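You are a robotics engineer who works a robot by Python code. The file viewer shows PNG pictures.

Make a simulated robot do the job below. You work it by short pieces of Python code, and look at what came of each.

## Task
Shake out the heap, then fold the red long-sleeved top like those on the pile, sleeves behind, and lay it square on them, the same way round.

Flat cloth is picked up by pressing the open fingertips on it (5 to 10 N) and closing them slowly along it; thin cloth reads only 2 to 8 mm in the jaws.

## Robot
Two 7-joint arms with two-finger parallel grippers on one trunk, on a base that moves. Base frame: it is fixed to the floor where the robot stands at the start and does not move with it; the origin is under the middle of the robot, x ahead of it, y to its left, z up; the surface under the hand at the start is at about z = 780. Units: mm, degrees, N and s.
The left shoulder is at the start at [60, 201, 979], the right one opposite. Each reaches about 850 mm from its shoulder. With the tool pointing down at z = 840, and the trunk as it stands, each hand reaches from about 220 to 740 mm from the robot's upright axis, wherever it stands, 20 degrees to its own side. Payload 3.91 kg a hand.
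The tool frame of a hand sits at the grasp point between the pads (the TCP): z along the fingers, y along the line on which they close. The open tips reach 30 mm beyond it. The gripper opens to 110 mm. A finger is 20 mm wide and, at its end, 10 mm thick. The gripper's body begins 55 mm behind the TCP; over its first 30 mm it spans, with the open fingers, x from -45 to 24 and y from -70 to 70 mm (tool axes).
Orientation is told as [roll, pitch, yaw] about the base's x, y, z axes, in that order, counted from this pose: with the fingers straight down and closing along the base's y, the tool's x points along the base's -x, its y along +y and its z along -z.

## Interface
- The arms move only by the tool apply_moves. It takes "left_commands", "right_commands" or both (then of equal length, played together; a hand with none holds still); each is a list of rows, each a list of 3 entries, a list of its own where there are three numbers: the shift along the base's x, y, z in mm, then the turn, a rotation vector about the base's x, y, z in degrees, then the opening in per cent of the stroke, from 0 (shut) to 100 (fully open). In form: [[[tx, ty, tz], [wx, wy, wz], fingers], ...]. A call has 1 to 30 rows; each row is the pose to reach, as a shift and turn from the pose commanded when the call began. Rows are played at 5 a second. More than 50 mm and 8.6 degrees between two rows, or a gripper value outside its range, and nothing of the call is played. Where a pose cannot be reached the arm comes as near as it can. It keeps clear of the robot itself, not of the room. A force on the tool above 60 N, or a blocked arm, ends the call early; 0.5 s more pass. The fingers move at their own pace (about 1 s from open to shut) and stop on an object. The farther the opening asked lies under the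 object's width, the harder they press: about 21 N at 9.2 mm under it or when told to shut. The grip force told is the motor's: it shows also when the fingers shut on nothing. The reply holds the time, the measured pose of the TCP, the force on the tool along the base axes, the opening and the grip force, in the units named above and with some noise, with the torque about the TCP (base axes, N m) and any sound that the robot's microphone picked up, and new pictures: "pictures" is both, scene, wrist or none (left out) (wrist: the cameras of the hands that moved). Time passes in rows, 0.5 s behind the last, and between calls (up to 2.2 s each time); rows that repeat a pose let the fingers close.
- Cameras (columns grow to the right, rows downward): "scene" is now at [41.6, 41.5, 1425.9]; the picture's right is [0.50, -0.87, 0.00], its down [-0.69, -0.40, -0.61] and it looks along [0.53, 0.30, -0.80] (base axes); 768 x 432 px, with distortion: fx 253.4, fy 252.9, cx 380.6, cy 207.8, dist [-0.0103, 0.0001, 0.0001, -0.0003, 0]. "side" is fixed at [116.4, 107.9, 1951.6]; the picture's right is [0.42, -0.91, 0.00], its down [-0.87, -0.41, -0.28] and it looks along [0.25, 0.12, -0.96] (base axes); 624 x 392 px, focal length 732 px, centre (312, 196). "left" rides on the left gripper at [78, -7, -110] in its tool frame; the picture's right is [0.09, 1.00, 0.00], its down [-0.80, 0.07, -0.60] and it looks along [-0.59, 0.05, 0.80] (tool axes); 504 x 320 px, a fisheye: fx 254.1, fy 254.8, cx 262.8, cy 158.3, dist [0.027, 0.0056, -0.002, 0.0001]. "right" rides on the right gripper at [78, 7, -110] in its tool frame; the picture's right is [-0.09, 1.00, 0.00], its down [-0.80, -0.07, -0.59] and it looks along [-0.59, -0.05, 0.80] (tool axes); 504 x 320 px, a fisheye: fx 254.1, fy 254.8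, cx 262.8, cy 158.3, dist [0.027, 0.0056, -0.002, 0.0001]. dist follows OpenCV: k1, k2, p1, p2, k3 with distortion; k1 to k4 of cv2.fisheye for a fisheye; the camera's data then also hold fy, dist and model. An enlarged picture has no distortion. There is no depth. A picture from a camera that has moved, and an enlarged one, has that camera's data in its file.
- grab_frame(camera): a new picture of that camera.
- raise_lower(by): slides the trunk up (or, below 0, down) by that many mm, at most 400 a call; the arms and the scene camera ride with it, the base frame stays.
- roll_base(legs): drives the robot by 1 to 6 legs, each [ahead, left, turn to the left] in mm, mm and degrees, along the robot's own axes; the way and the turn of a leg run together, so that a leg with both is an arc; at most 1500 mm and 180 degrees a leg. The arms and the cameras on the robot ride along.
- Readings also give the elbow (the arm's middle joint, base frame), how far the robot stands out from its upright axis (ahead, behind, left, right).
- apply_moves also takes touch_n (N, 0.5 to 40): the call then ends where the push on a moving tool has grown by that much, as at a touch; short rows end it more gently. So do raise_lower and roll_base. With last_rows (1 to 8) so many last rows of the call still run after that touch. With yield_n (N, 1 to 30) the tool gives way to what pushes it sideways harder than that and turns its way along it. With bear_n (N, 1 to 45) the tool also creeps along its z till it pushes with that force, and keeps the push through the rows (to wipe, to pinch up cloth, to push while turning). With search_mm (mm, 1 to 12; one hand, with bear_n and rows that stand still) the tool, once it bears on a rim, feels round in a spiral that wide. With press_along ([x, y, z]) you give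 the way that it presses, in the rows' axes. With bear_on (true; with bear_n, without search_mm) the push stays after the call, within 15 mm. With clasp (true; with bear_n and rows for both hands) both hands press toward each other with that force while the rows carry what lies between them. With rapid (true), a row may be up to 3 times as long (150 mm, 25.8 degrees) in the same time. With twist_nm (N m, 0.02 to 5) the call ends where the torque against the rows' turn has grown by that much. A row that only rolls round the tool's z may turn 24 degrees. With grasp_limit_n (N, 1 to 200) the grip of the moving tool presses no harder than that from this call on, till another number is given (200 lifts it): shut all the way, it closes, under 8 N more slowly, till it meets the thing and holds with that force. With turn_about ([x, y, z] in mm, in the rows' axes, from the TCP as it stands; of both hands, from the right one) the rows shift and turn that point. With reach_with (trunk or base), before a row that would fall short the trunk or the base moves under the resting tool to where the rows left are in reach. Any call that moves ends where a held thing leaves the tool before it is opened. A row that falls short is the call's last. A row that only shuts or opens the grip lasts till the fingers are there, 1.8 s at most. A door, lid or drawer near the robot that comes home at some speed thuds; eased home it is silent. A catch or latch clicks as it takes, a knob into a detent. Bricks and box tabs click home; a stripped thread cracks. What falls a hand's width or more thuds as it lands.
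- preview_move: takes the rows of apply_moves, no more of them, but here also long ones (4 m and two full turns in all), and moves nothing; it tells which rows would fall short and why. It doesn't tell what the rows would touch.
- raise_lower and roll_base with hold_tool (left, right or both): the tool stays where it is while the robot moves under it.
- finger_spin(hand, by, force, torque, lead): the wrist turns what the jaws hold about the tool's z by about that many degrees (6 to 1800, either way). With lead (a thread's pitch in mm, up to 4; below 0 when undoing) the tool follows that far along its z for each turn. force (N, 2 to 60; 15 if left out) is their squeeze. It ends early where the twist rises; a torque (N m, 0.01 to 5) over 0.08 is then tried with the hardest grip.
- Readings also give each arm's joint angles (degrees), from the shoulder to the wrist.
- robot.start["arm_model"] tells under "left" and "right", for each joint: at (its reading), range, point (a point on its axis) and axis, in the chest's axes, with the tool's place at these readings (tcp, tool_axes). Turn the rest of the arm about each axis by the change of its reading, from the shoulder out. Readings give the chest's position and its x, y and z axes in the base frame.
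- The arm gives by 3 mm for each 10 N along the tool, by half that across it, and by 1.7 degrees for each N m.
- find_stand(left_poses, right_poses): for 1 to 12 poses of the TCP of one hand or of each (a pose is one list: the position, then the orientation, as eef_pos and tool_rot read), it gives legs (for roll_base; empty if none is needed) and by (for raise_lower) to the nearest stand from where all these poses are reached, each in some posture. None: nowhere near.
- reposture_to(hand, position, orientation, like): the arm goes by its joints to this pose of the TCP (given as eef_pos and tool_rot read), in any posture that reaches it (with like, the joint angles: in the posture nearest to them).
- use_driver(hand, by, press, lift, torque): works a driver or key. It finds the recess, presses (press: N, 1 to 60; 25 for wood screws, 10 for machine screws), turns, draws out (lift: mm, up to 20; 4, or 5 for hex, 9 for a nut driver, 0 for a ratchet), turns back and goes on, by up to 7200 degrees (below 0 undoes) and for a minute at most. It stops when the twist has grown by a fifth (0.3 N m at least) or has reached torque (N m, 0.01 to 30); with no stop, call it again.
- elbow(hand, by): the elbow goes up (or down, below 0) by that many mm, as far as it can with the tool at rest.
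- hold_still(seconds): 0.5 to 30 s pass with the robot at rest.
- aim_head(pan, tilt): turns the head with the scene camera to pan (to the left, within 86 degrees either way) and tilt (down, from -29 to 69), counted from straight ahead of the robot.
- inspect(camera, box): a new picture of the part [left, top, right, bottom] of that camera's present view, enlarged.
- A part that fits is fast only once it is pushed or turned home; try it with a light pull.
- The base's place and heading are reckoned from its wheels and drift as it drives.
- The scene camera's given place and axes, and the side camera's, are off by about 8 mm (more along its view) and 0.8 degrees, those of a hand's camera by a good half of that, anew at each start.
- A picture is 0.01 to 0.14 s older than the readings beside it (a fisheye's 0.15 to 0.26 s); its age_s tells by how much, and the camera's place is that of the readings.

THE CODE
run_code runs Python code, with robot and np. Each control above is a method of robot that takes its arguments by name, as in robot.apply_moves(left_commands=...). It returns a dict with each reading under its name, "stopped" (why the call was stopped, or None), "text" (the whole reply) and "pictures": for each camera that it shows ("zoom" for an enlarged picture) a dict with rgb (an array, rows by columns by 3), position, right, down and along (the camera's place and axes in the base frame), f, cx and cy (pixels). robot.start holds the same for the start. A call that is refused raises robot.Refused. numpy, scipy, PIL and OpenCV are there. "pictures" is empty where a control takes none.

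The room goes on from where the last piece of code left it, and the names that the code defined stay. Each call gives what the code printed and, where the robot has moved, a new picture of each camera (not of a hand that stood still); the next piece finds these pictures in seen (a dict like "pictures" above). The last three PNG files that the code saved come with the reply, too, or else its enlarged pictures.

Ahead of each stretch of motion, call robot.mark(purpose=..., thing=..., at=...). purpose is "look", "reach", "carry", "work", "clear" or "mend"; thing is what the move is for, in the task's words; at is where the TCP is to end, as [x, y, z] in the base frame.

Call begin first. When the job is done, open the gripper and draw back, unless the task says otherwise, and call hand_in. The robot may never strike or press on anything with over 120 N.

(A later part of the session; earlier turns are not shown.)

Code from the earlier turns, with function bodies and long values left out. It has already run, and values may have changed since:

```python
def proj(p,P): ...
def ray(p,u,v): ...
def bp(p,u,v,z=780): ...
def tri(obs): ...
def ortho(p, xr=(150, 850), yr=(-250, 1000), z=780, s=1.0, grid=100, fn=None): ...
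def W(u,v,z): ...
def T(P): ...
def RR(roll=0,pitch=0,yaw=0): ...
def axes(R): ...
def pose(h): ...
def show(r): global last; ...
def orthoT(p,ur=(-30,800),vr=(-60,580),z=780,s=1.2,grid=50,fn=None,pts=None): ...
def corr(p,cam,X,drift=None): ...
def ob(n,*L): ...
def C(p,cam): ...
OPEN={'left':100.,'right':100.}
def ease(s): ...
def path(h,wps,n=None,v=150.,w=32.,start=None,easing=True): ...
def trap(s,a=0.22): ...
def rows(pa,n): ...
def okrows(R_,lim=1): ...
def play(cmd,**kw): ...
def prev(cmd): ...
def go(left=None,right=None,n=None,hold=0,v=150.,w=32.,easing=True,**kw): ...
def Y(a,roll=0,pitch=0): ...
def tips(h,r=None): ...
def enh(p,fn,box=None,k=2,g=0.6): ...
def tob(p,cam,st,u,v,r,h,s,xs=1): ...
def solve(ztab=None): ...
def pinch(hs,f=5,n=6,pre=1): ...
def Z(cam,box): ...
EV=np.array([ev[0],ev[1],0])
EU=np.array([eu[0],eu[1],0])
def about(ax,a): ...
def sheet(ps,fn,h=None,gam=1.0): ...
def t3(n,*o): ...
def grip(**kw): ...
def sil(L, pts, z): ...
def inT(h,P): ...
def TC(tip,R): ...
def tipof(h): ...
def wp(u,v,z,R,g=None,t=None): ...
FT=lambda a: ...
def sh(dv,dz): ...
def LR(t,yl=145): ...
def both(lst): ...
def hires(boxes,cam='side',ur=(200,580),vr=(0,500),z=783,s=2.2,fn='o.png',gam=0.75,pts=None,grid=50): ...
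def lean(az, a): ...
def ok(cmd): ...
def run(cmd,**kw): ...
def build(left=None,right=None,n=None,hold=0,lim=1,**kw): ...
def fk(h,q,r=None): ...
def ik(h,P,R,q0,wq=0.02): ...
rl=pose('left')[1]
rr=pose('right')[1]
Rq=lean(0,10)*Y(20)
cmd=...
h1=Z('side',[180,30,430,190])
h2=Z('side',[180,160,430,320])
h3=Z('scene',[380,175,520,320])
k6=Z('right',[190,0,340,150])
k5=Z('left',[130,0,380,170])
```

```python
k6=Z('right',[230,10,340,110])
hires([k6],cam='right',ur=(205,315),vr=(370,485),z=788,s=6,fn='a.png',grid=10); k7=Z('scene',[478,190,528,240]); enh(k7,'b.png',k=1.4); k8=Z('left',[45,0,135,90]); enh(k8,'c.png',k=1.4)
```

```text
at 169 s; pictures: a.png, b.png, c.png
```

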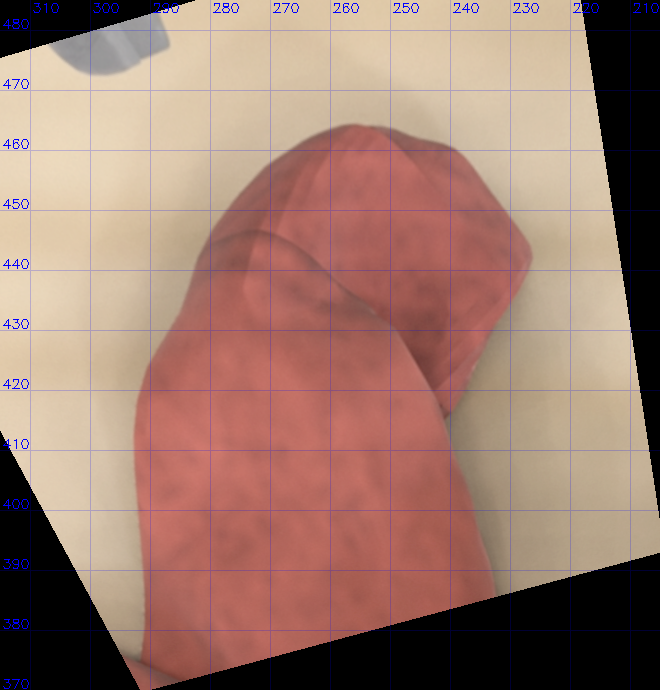

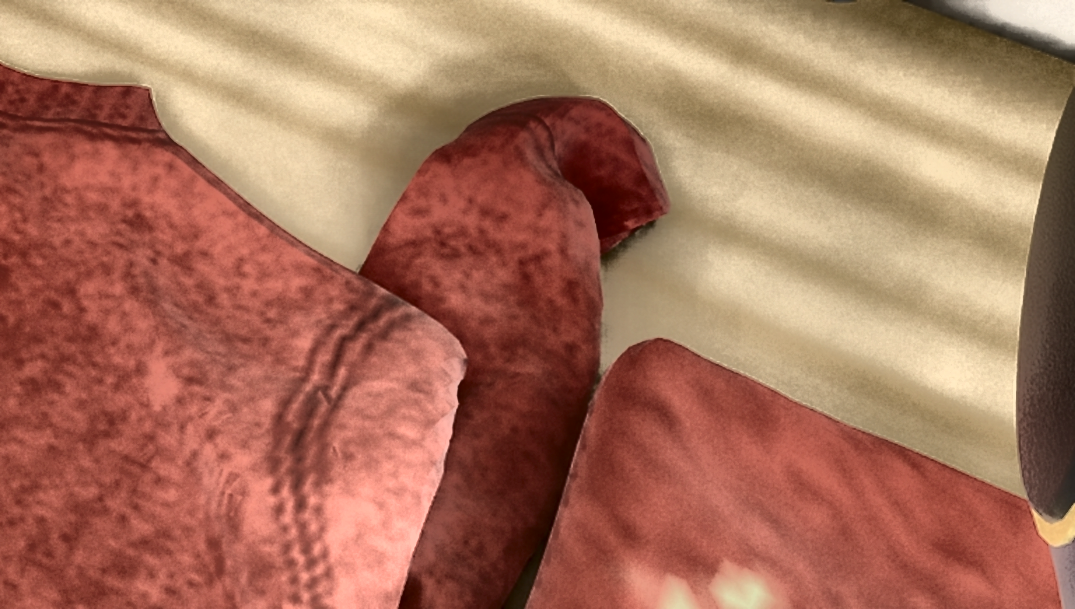

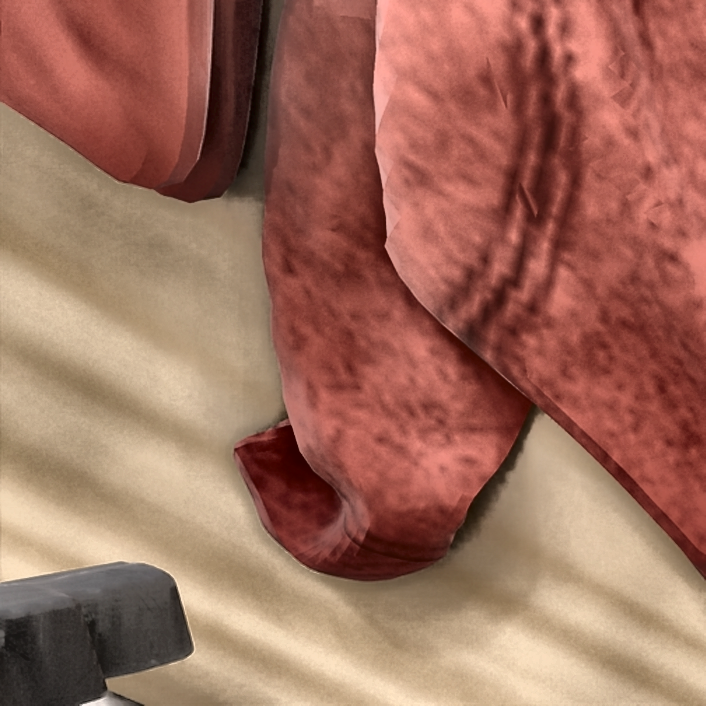

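```python
Rq=lean(52,14)*Y(52)
robot.mark(purpose='work',thing='pinch the right cuff of the red top',at=list(map(float,TC(W(256,445,785),Rq))))
r=run(build(right=[wp(254,444,825,Rq,32),wp(256,445,789,Rq,32)],n=8))
r=pinch(['right'],f=5,n=4)
print(T(tipof('right')))
k6=Z('right',[180,20,340,180]); sheet([k6],'c.png',gam=0.7)
```

```text
t 171.7 stopped None
left [479.1 388.1 990.1] T [473.  290.6 990.1] rot [2.6, -1.4, 41.3] w 28.6 g 0.1 F [0.1, -0.1, 0.5] q [-25.6, 37.5, -18.0, 73.8, -12.2, 74.7, 44.6] elb [178.0, 389.0, 1282.0]
right [669.2 199.4 818.8] T [251.2 440.8 818.8] rot [0.1, -13.7, 62.9] w 32.1 g 0.0 F [-0.1, 0.1, 0.1] q [-18.0, 72.6, -26.8, 43.0, 17.4, 60.3, -50.2] elb [366.0, 67.0, 1129.0]
base [-23.7, 130.2, 11.0] chest [-19.0, 136.6, 999.4]
["right joints allow a turn about the tool's z of: [230.0, -130.0]"]
t 176.3 stopped None
left [478.9 388.2 990.2] T [473.1 290.4 990.2] rot [2.6, -1.4, 41.3] w 28.6 g 0.1 F [0.1, -0.2, 0.7] q [-25.5, 37.5, -18.0, 73.8, -12.2, 74.8, 44.6] elb [179.0, 389.0, 1282.0]
right [670.5 201.3 813.6] T [252.8 442.5 813.6] rot [0.2, -14.2, 63.0] w 4.0 g 17.5 F [-1.5, -0.2, 5.9] q [-17.5, 73.3, -26.3, 42.5, 17.5, 59.8, -50.4] elb [368.0, 67.0, 1124.0]
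base [-23.7, 130.2, 11.0] chest [-19.5, 136.6, 999.5]
["right joints allow a turn about the tool's z of: [230.0, -130.0]"]
[258.7 446.9 784.5]
at 176 s; pictures: scene, right, side, c.png
```

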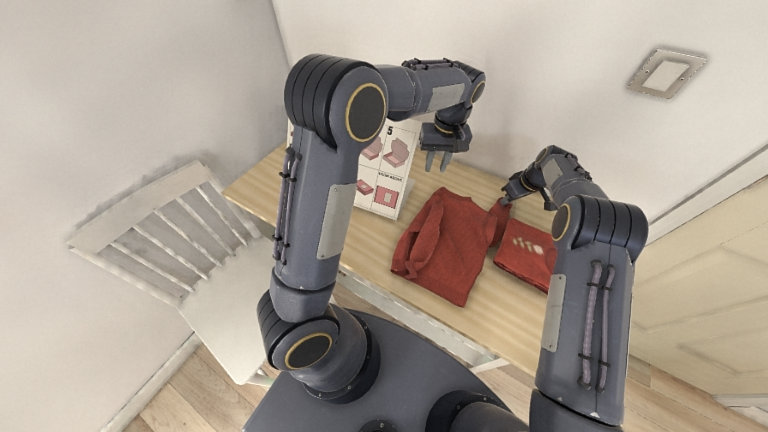

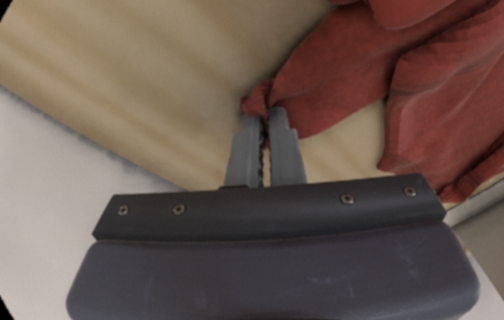

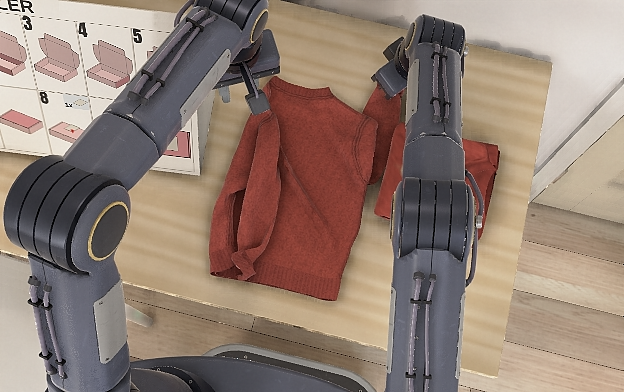

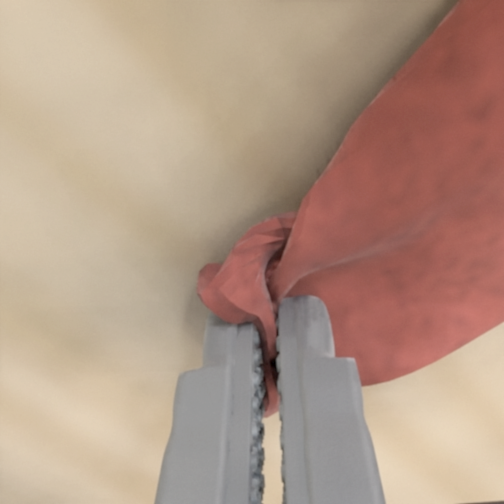

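```python
robot.mark(purpose='work',thing='draw the right sleeve out from under the body',at=list(map(float,W(92,190,885))))
r=run(build(right=[wp(250,438,815,lean(52,14)*Y(50),0,0.5),wp(200,410,860,lean(60,14)*Y(30),0,0.6),wp(118,335,872,lean(70,15)*Y(0),0,1),wp(92,205,860,lean(60,15)*Y(-28),0,1.1)],n=17))
h1=Z('side',[200,50,520,260]); h3=Z('scene',[420,175,600,320]); k6=Z('right',[220,0,504,200]); k5=Z('left',[0,0,200,150])
hires([h1],fn='a.png',ur=(40,520),vr=(100,480),z=795,grid=20); sheet([h3],'b.png',gam=0.7); sheet([k5,k6],'c.png',gam=0.7)
```

```text
t 180.1 stopped None
left [479.  387.7 990.3] T [472.6 290.4 990.3] rot [2.6, -1.4, 41.3] w 28.6 g 0.1 F [0.2, -0.2, 0.4] q [-25.5, 37.6, -18.0, 73.5, -12.2, 75.0, 44.5] elb [179.0, 389.0, 1281.0]
right [465.1 -10.2 887.2] T [ 84.8 200.2 887.2] rot [14.7, -0.5, -17.1] w 3.7 g 16.7 F [0.2, 0.1, 0.3] q [-31.4, 30.4, -50.2, 108.5, 25.5, 44.4, -3.3] elb [222.0, -38.0, 1303.0]
base [-23.7, 130.2, 11.0] chest [-19.8, 136.0, 998.4]
["right joints allow a turn about the tool's z of: [210.0, -240.0]"]
at 180 s; pictures: scene, right, side, a.png, b.png, c.png
```

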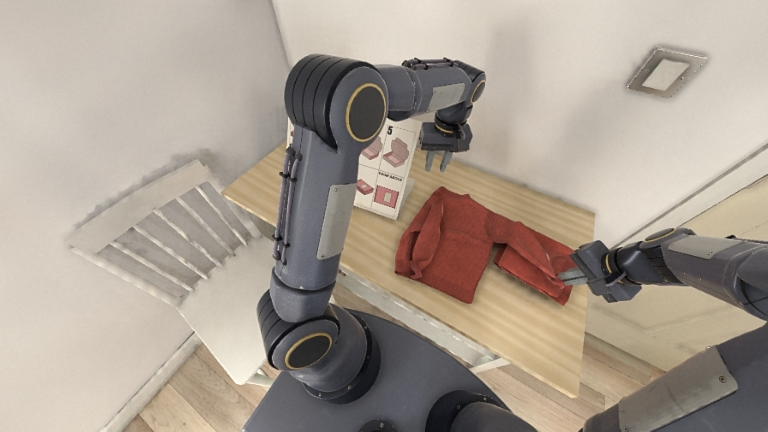

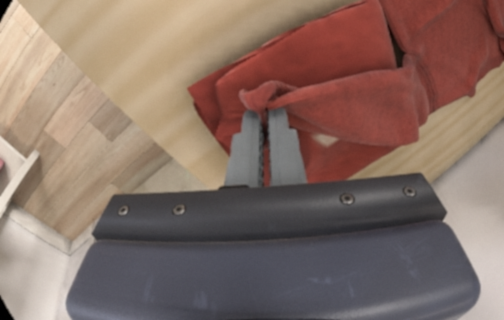

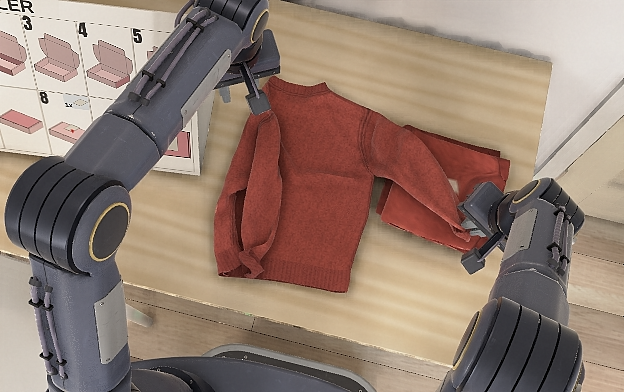

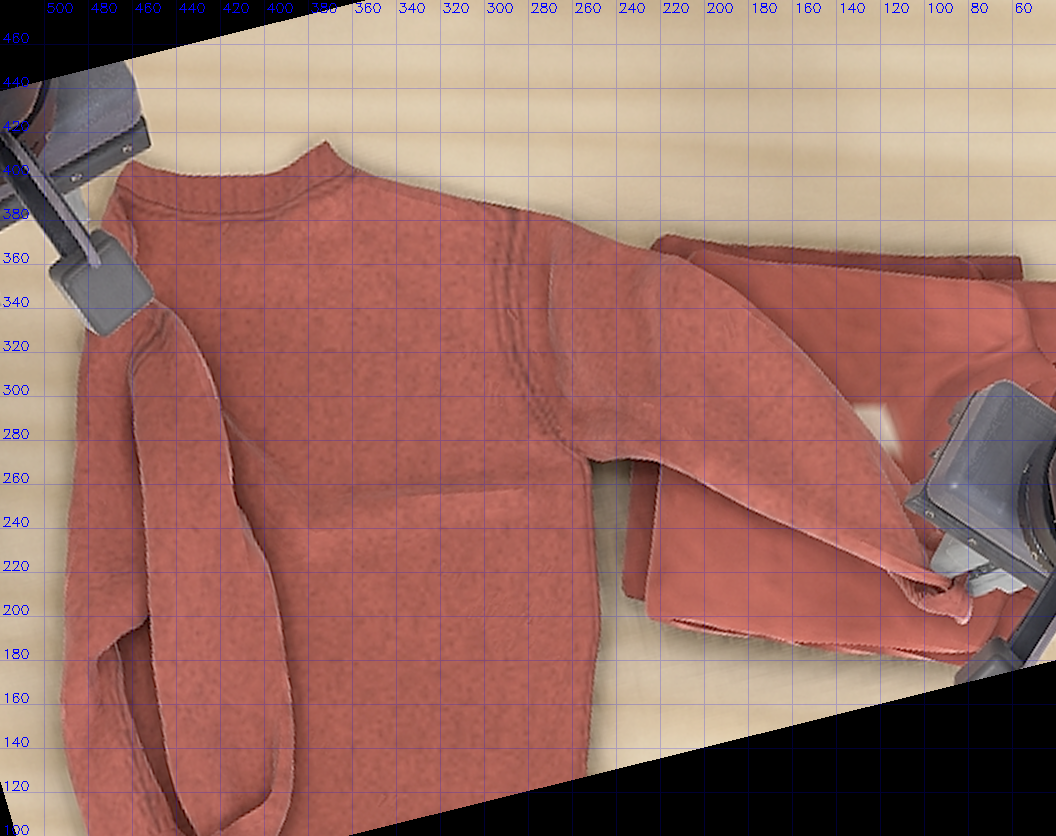

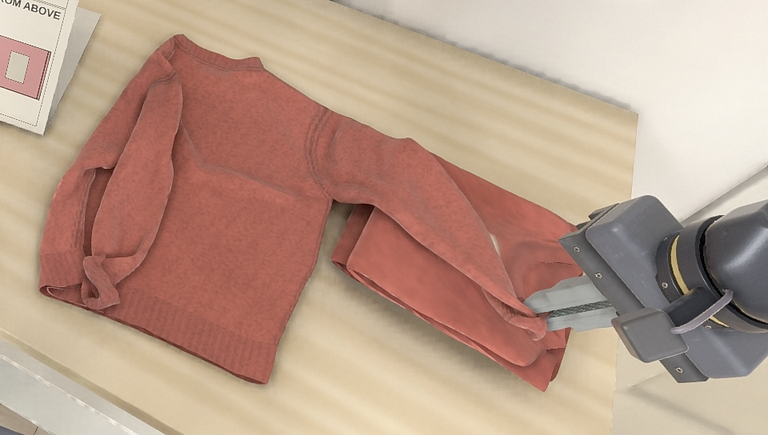

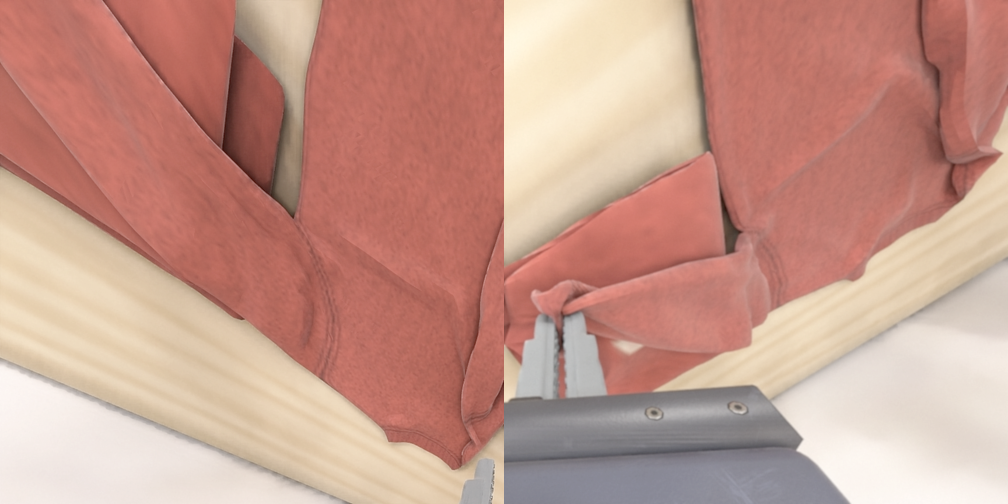

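```python
h1=Z('side',[180,50,430,200]); h2=Z('side',[180,160,430,320])
hires([h1,h2],fn='a.png',ur=(190,540),vr=(20,450),z=784,s=2.6,grid=20)
h3=Z('side',[360,105,530,265]); hires([h3],fn='b.png',ur=(20,270),vr=(150,390),z=812,s=3,grid=20);
```

```text
at 180 s; pictures: a.png, b.png
```

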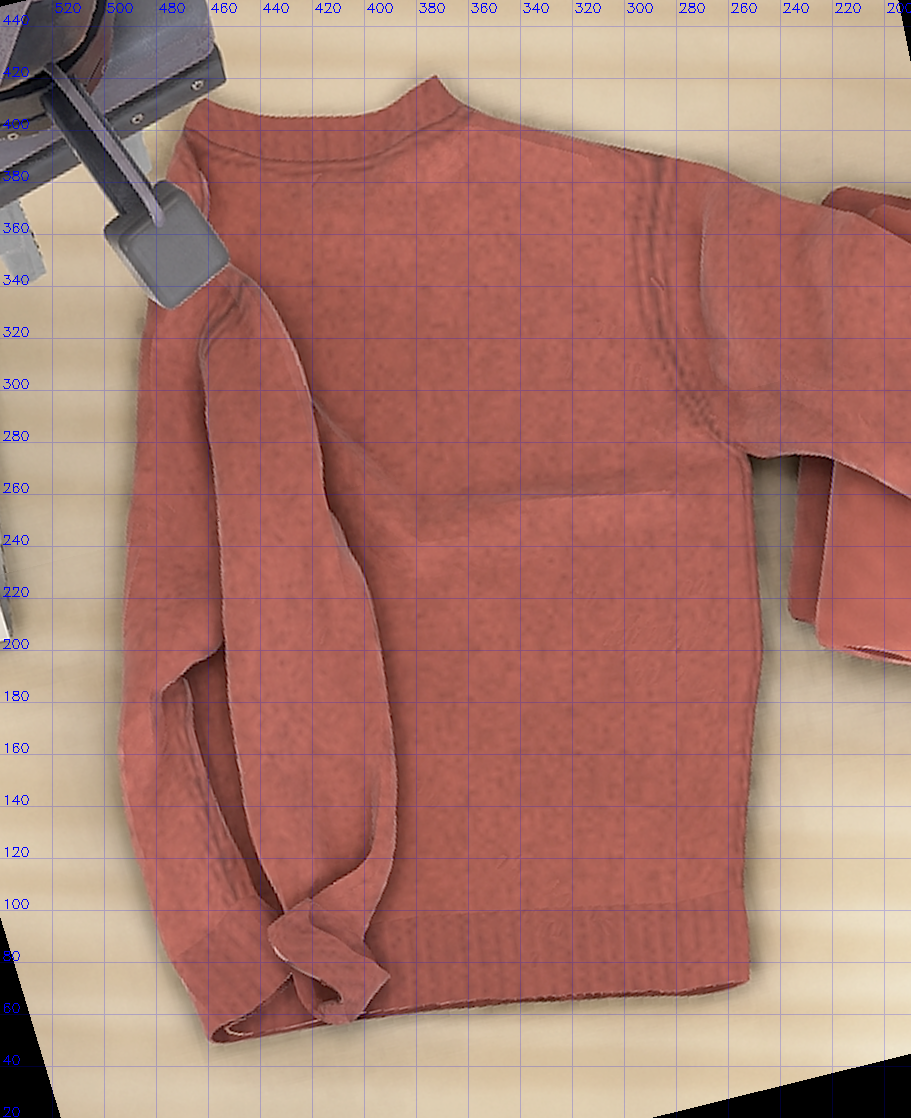

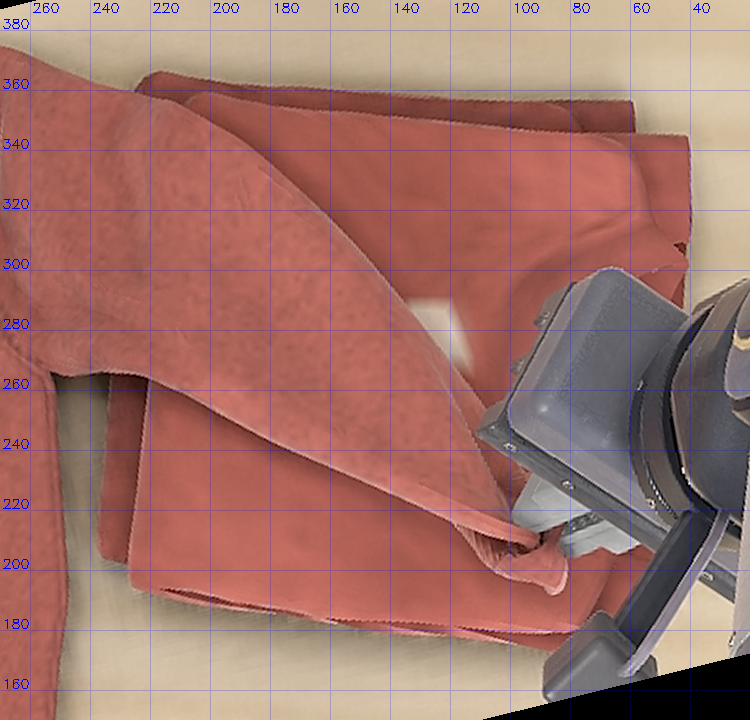

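```python
Rh=lean(96,5)*Y(6)
robot.mark(purpose='reach',thing='right side seam of the red top',at=list(map(float,TC(W(266,124,785),Rh))))
r=run(build(left=[wp(330,170,870,Y(12),31,1.3),wp(266,124,825,Rh,31,0.9)],n=12))
k5=Z('left',[190,10,370,170]); hires([k5],cam='left',ur=(215,335),vr=(50,180),z=782,s=5,fn='a.png',grid=10);
```

```text
t 183.3 stopped None
left [355.8 150.7 854.7] T [263.8 123.9 854.7] rot [5.0, 0.0, 16.8] w 31.5 g 0.1 F [0.0, -0.1, 0.4] q [-48.4, 48.7, -8.9, 99.0, -14.9, 50.9, 58.5] elb [183.0, 278.0, 1273.0]
right [465.1 -10.6 886.3] T [ 84.5 200.1 886.3] rot [14.7, -0.4, -17.0] w 3.7 g 17.2 F [0.4, -0.1, 0.1] q [-31.2, 30.5, -50.1, 108.5, 25.5, 44.4, -3.4] elb [223.0, -38.1, 1303.0]
base [-23.7, 130.2, 11.0] chest [-19.8, 135.4, 998.4]
["left joints allow a turn about the tool's z of: [270.0, -170.0]"]
at 183 s; pictures: scene, left, side, a.png
```

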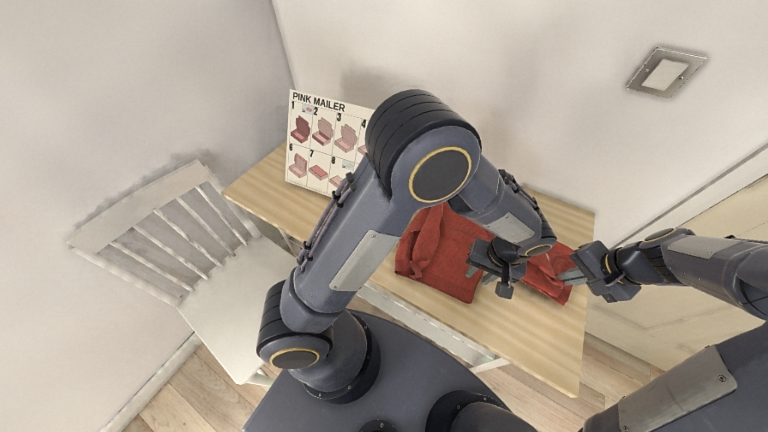

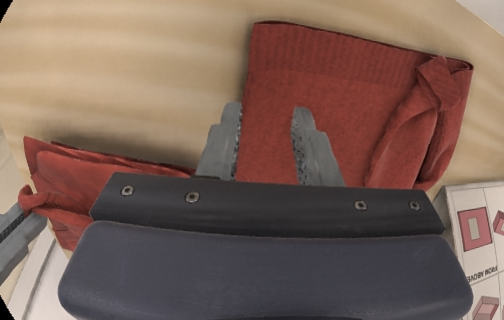

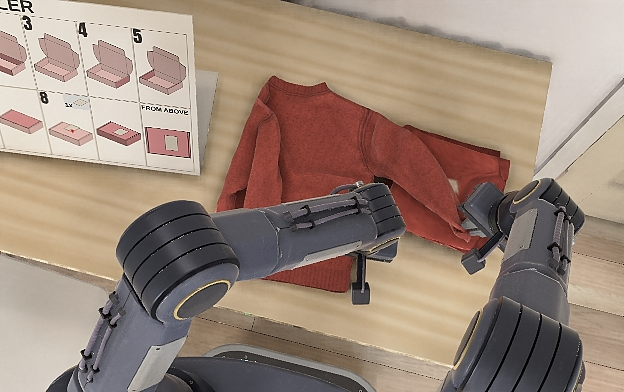

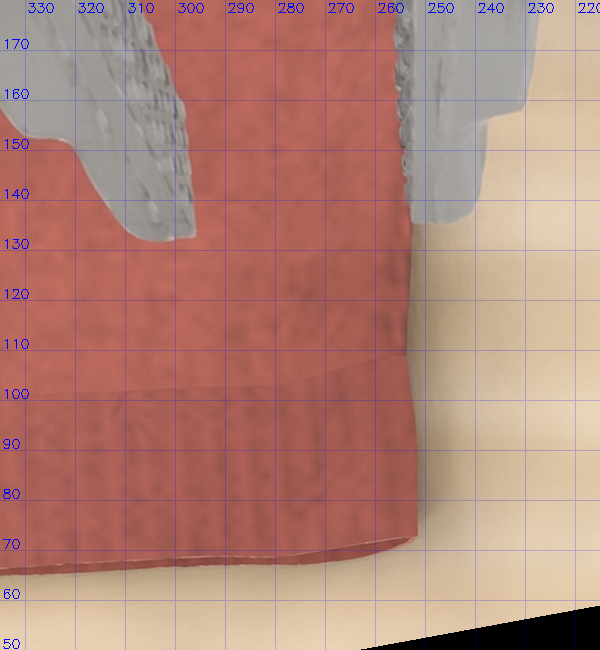

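```python
def pinch2(shifts,f=5,n=5,pre=1):
    cmd={}
    for h,d in shifts.items():
        g=OPEN[h]; d=np.array(d,float); R_=[[[0,0,0],[0,0,0],g]]*pre
        for i in range(n): R_.append([[round(float(a),2) for a in d*i/n],[0,0,0],round(g*(1-(i+1)/n),1)])
        R_+=[[[round(float(a),2) for a in d],[0,0,0],0]]*2
        cmd[h+'_commands']=R_
    return play(cmd,bear_n=f)
robot.mark(purpose='work',thing='pinch the right side seam of the red top',at=list(map(float,TC(W(278,123,783),Rh))))
r=run(build(left=[wp(266,124,786,Rh,31)],n=4))
r=pinch2({'left':EU*12-EV*1},f=5)
print(T(tipof('left')))
k5=Z('left',[190,10,370,190]); sheet([k5],'a.png',gam=0.7)
```

```text
t 184.5 stopped None
left [356.3 151.1 816.2] T [264.1 124.5 816.2] rot [5.1, 0.1, 17.3] w 31.5 g 0.1 F [-0.1, -0.2, 0.6] q [-47.5, 53.4, -9.5, 99.7, -15.2, 45.4, 59.3] elb [201.0, 264.0, 1256.0]
right [465.1 -10.7 886.2] T [ 84.4 200.1 886.2] rot [14.7, -0.4, -17.0] w 3.7 g 16.6 F [0.4, 0.1, 0.2] q [-31.2, 30.5, -50.1, 108.5, 25.5, 44.3, -3.4] elb [223.0, -38.1, 1303.0]
base [-23.7, 130.2, 11.0] chest [-19.7, 135.4, 998.4]
["left joints allow a turn about the tool's z of: [270.0, -160.0]"]
t 186.8 stopped None
left [353.3 162.3 812. ] T [275.6 123.7 812. ] rot [4.8, 0.0, 17.3] w 3.3 g 21.2 F [0.3, -1.4, 5.1] q [-46.6, 52.7, -9.9, 101.9, -15.7, 43.4, 58.7] elb [201.0, 270.0, 1258.0]
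right [465.  -10.7 886.2] T [ 84.4 200.  886.2] rot [14.7, -0.4, -17.0] w 3.7 g 16.8 F [0.2, -0.2, 0.3] q [-31.2, 30.5, -50.1, 108.5, 25.6, 44.3, -3.4] elb [223.0, -38.1, 1303.0]
base [-23.7, 130.2, 11.0] chest [-20.0, 135.3, 998.4]
["left joints allow a turn about the tool's z of: [270.0, -170.0]"]
[278.1 123.4 782.1]
at 187 s; pictures: scene, left, side, a.png
```

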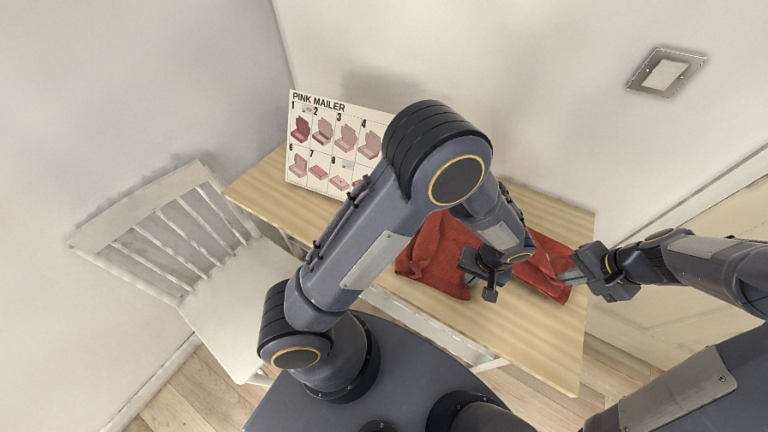

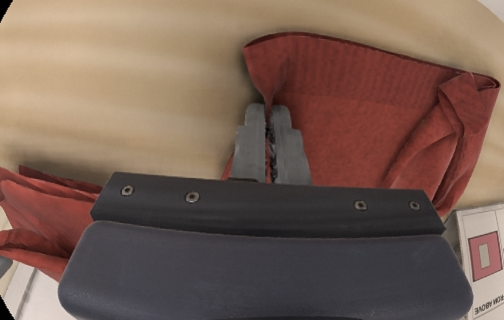

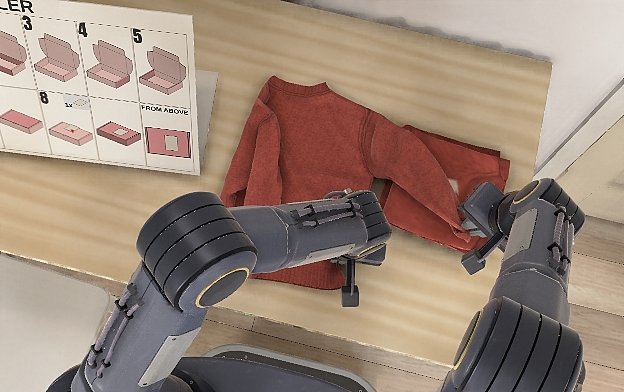

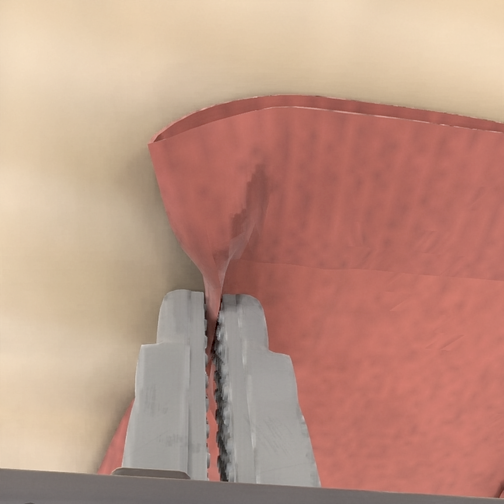

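```python
robot.mark(purpose='work',thing='fold the lower right side onto the back',at=list(map(float,W(352,118,820))))
r=run(build(left=[wp(288,122,808,lean(276,5)*Y(6),0,0.8),wp(318,119,815,lean(276,28)*Y(6),0,0.8),wp(333,117,800,lean(276,45)*Y(6),0,0.8)],n=12))
k5=Z('left',[130,0,400,200]); h3=Z('scene',[385,200,525,320]); k6=Z('right',[280,0,504,150]); sheet([k5,k6],'a.png',gam=0.7); sheet([h3],'b.png',gam=0.7)
h1=Z('side',[180,160,430,320]); hires([h1],fn='c.png',ur=(190,540),vr=(20,300),z=786,s=2.6,grid=20);
```

```text
t 190.4 stopped None
left [329.1 238.7 819.7] T [355.3 114.6 819.7] rot [-44.6, -0.1, 16.9] w 3.1 g 20.9 F [-0.3, -0.1, -0.3] q [28.2, 45.7, 36.2, 127.1, -3.0, 9.7, 5.9] elb [171.0, 571.0, 1181.0]
right [464.9  -9.8 886.5] T [ 85.3 200.1 886.5] rot [14.7, -0.4, -17.0] w 3.7 g 16.9 F [0.1, -0.2, 0.0] q [-31.2, 30.5, -50.1, 108.5, 25.5, 44.4, -3.4] elb [223.0, -38.1, 1303.0]
base [-23.7, 130.2, 11.0] chest [-20.0, 136.3, 998.4]
["left joints allow a turn about the tool's z of: [240.0, -240.0]"]
at 190 s; pictures: scene, left, side, a.png, b.png, c.png
```

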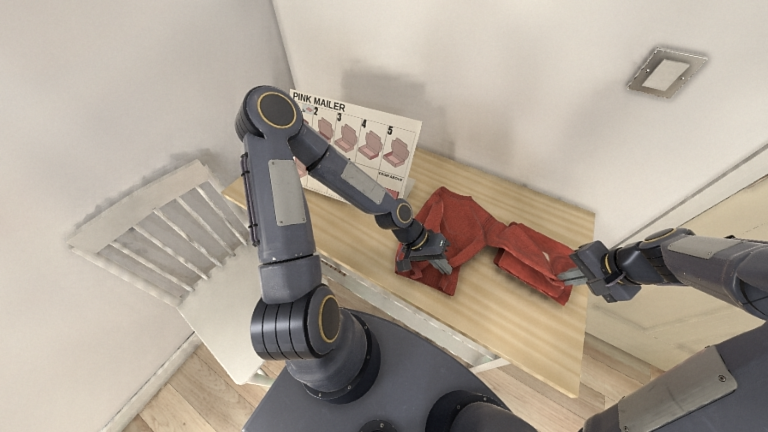

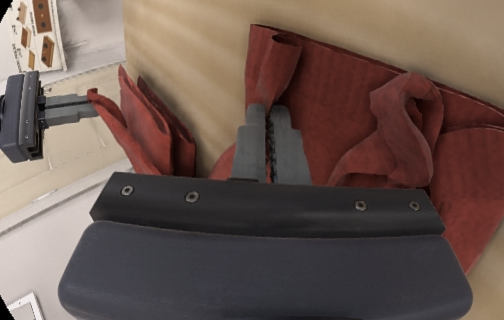

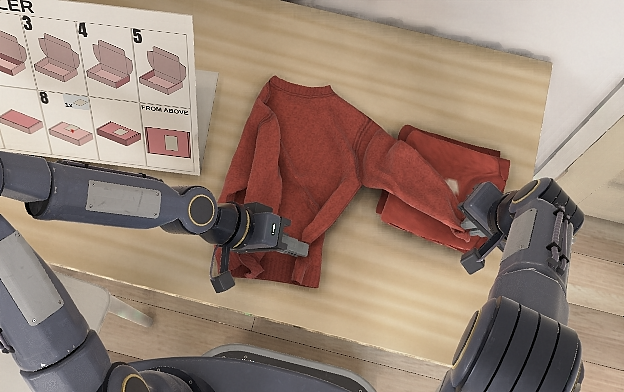

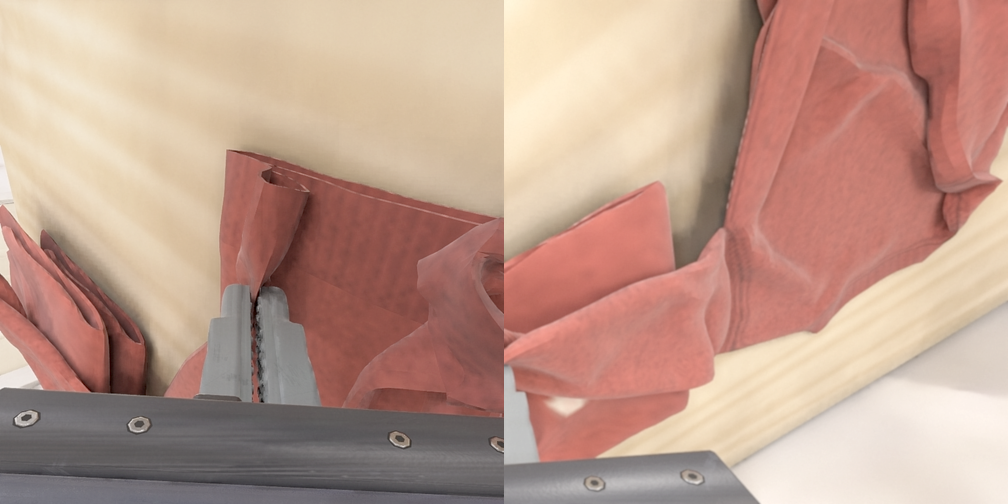

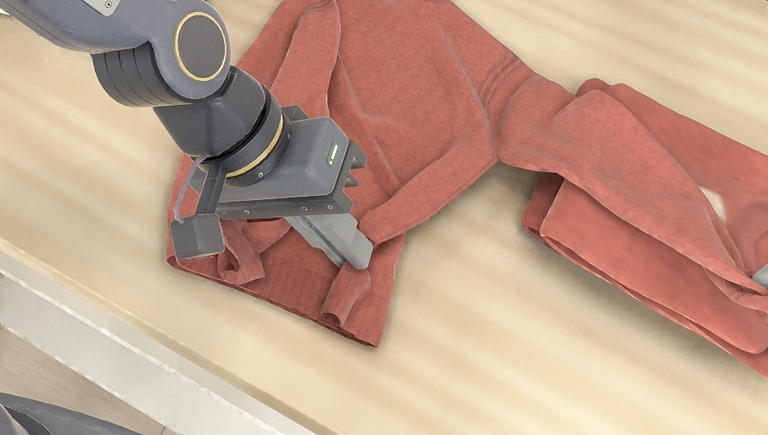

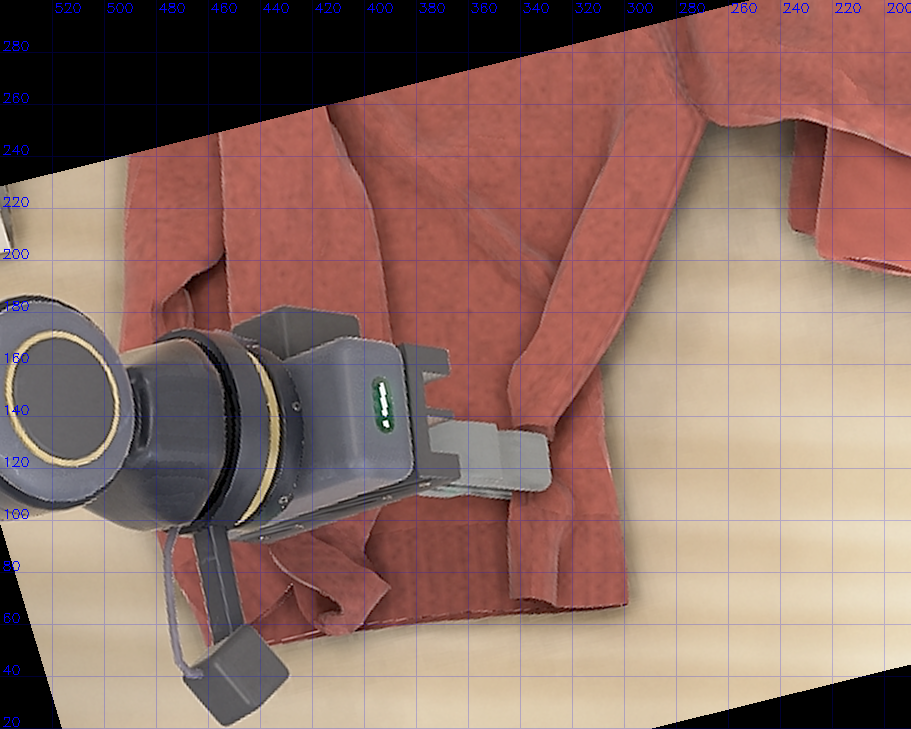

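```python
rl=pose('left')[1]
robot.mark(purpose='reach',thing='right shoulder of the red top',at=list(map(float,W(305,350,880))))
r=run(build(left=[wp(334,117,797,rl,16,0.6),wp(362,114,835,rl,20,0.6),wp(345,230,880,lean(300,15)*Y(20),28,1.2),wp(305,350,850,lean(30,8)*Y(31),29,1.2)],n=19))
k5=Z('left',[130,0,400,200]); h3=Z('scene',[385,175,545,320]); sheet([h3],'b.png',gam=0.7)
hires([k5],cam='left',fn='a.png',ur=(190,480),vr=(200,440),z=784,s=3,grid=20)
h1=Z('side',[180,60,430,320]); hires([h1],fn='c.png',ur=(190,540),vr=(20,440),z=786,s=2.4,grid=20);
```

```text
t 200.4 stopped None
left [566.7 231.1 879.7] T [302.1 346.3 879.7] rot [-0.4, -8.0, 42.1] w 29.3 g 0.1 F [-0.1, -0.4, 0.9] q [-27.6, 61.9, -3.1, 58.9, -24.0, 65.2, 67.1] elb [272.0, 322.0, 1196.0]
right [465.1 -10.6 886.3] T [ 84.5 200.1 886.3] rot [14.7, -0.4, -17.0] w 3.7 g 16.8 F [0.0, -0.2, 0.3] q [-31.2, 30.5, -50.1, 108.6, 25.6, 44.2, -3.5] elb [223.0, -38.1, 1303.0]
base [-23.7, 130.2, 11.0] chest [-19.4, 135.6, 999.0]
["left joints allow a turn about the tool's z of: [250.0, -130.0]"]
at 200 s; pictures: scene, left, side, b.png, a.png, c.png
```

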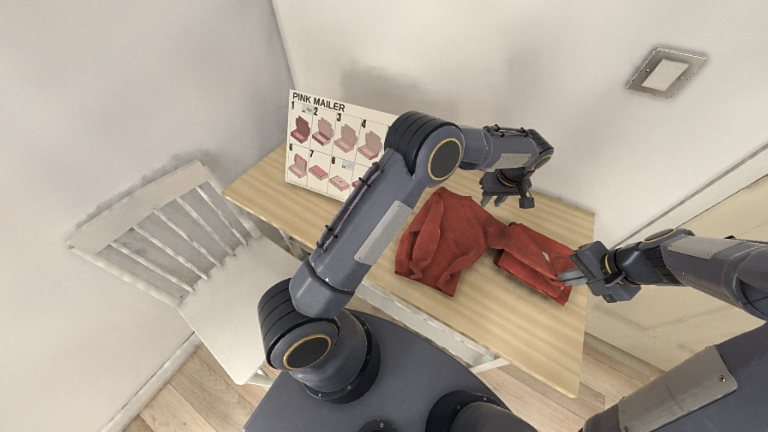

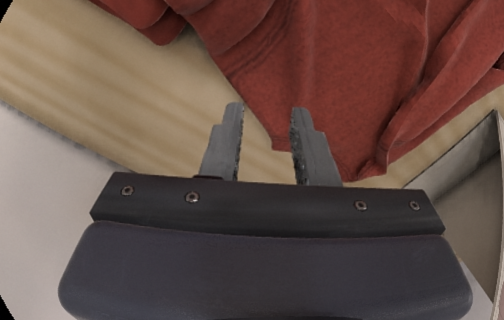

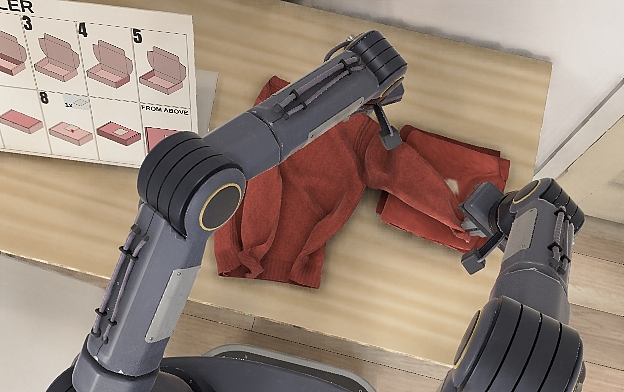

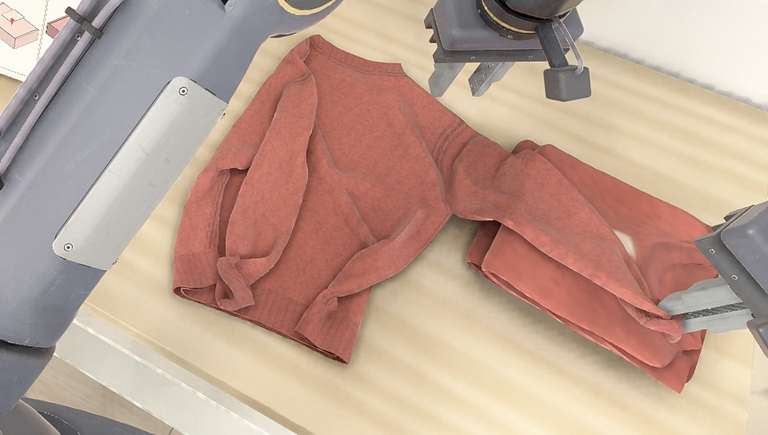

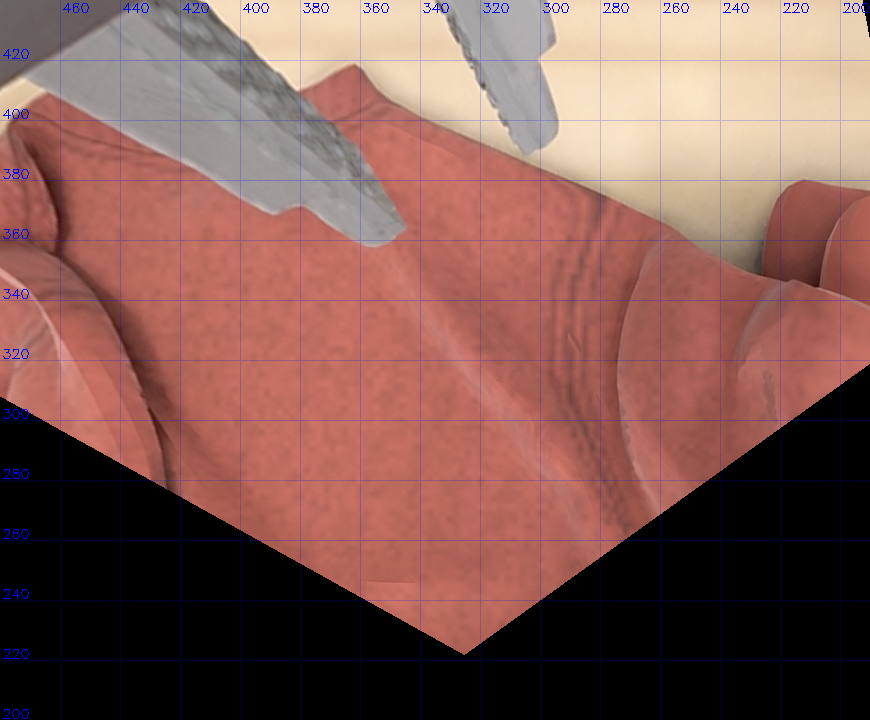

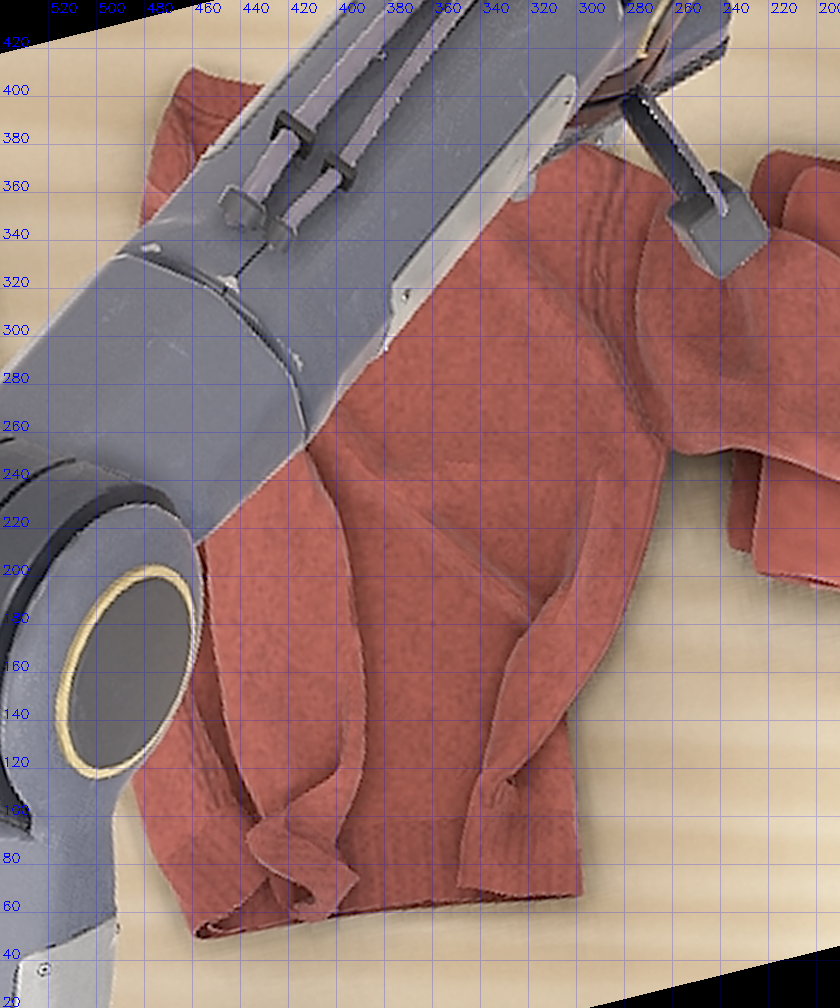

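```python
Rs=Y(25)
robot.mark(purpose='work',thing='pinch the right shoulder of the red top',at=list(map(float,W(285,356,812))))
r=run(build(left=[wp(287,355,815,lean(30,2)*Rs,27,0.7),wp(285,356,787,Rs,27,0.6)],n=7))
ay=axes(Rs)[:,1]
r=pinch2({'left':ay*7},f=5,n=4)
print(T(tipof('left')))
k5=Z('left',[170,10,370,190]); sheet([k5],'a.png',gam=0.7)
```

```text
t 202.2 stopped None
left [578.8 216.6 816.7] T [285.5 355.4 816.7] rot [0.2, -0.3, 36.2] w 26.4 g 0.1 F [0.1, -0.1, 0.5] q [-23.0, 72.5, 0.7, 48.5, -20.9, 68.4, 57.6] elb [305.0, 321.0, 1138.0]
right [465.  -10.6 886.3] T [ 84.5 200.  886.3] rot [14.7, -0.4, -17.0] w 3.7 g 16.9 F [0.0, -0.4, 0.3] q [-31.2, 30.4, -50.1, 108.6, 25.6, 44.2, -3.5] elb [223.0, -38.1, 1303.0]
base [-23.7, 130.2, 11.0] chest [-19.3, 135.6, 999.0]
["left joints allow a turn about the tool's z of: [240.0, -130.0]"]
t 204.2 stopped None
left [576.  221.3 812.5] T [290.7 353.6 812.5] rot [-0.4, -0.3, 36.2] w 3.1 g 14.4 F [0.4, -1.3, 4.0] q [-22.4, 71.6, 0.6, 50.8, -20.9, 66.4, 57.5] elb [304.0, 326.0, 1141.0]
right [465.  -10.6 886.2] T [ 84.5 200.  886.2] rot [14.7, -0.4, -17.0] w 3.7 g 16.9 F [0.0, -0.3, 0.2] q [-31.2, 30.5, -50.0, 108.6, 25.6, 44.2, -3.5] elb [223.0, -38.1, 1303.0]
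base [-23.7, 130.2, 11.0] chest [-19.4, 135.5, 999.0]
["left joints allow a turn about the tool's z of: [240.0, -130.0]"]
[290.5 353.8 782.5]
at 204 s; pictures: scene, left, side, a.png
```

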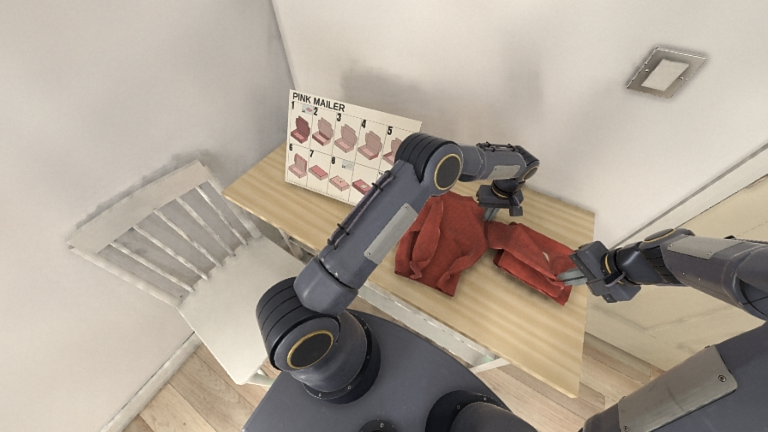

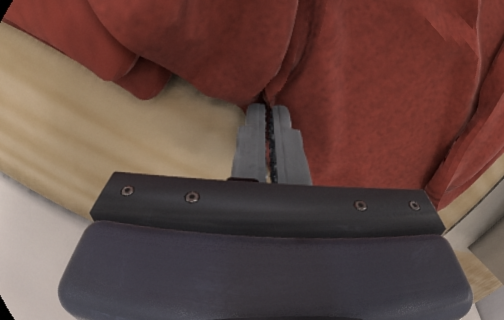

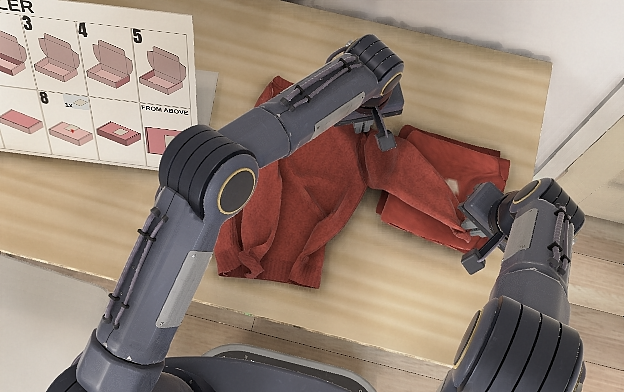

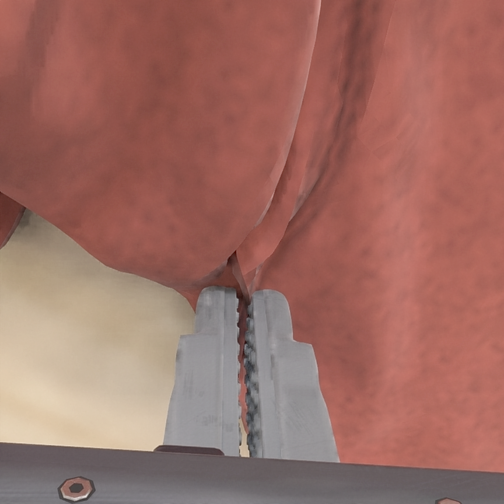

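```python
cmd=build(left=[wp(298,360,812,Y(20),0,1),wp(322,367,820,lean(276,6)*Y(5),0,1),wp(345,369,812,lean(276,12)*Y(-12),0,0.9),wp(352,369,802,lean(276,15)*Y(-22),0,0.8)],
          right=[wp(138,195,945,lean(75,25)*Y(-22),0,1),wp(290,170,995,lean(88,45)*Y(0),0,1),wp(420,168,975,lean(90,54)*Y(15),0,0.9),wp(492,175,930,lean(90,56)*Y(20),0,0.8)],n=24)
robot.mark(purpose='work',thing='fold the right side and sleeve onto the back',at=list(map(float,W(467,175,947))))
r=run(cmd)
k5=Z('left',[130,0,400,200]); h3=Z('scene',[385,175,525,320]); k6=Z('right',[100,0,400,200]); sheet([h3],'b.png',gam=0.7); sheet([k5,k6],'a.png',gam=0.7)
h1=Z('side',[180,60,430,320]); hires([h1],fn='c.png',ur=(190,540),vr=(20,440),z=786,s=2.4,grid=20);
```

```text
t 209.9 stopped None
left [575.9 293.  829. ] T [361.  367.3 829. ] rot [-12.7, -6.7, -10.0] w 2.9 g 14.0 F [-1.4, 0.7, 0.5] q [-4.6, 63.0, 15.2, 60.7, -23.0, 58.9, 1.7] elb [287.0, 433.0, 1152.0]
right [367.3 360.6 947.6] T [467.5 175.6 947.6] rot [54.1, -16.2, 22.7] w 3.7 g 17.0 F [0.5, -0.7, -0.2] q [-38.1, 42.7, -14.4, 102.2, 72.6, 42.7, -50.2] elb [244.0, 31.0, 1282.0]
base [-23.7, 130.2, 11.0] chest [-19.4, 136.6, 999.5]
["left joints allow a turn about the tool's z of: [190.0, -200.0]", "right joints allow a turn about the tool's z of: [220.0, -230.0]"]
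at 210 s; pictures: scene, right, left, side, b.png, a.png, c.png
```

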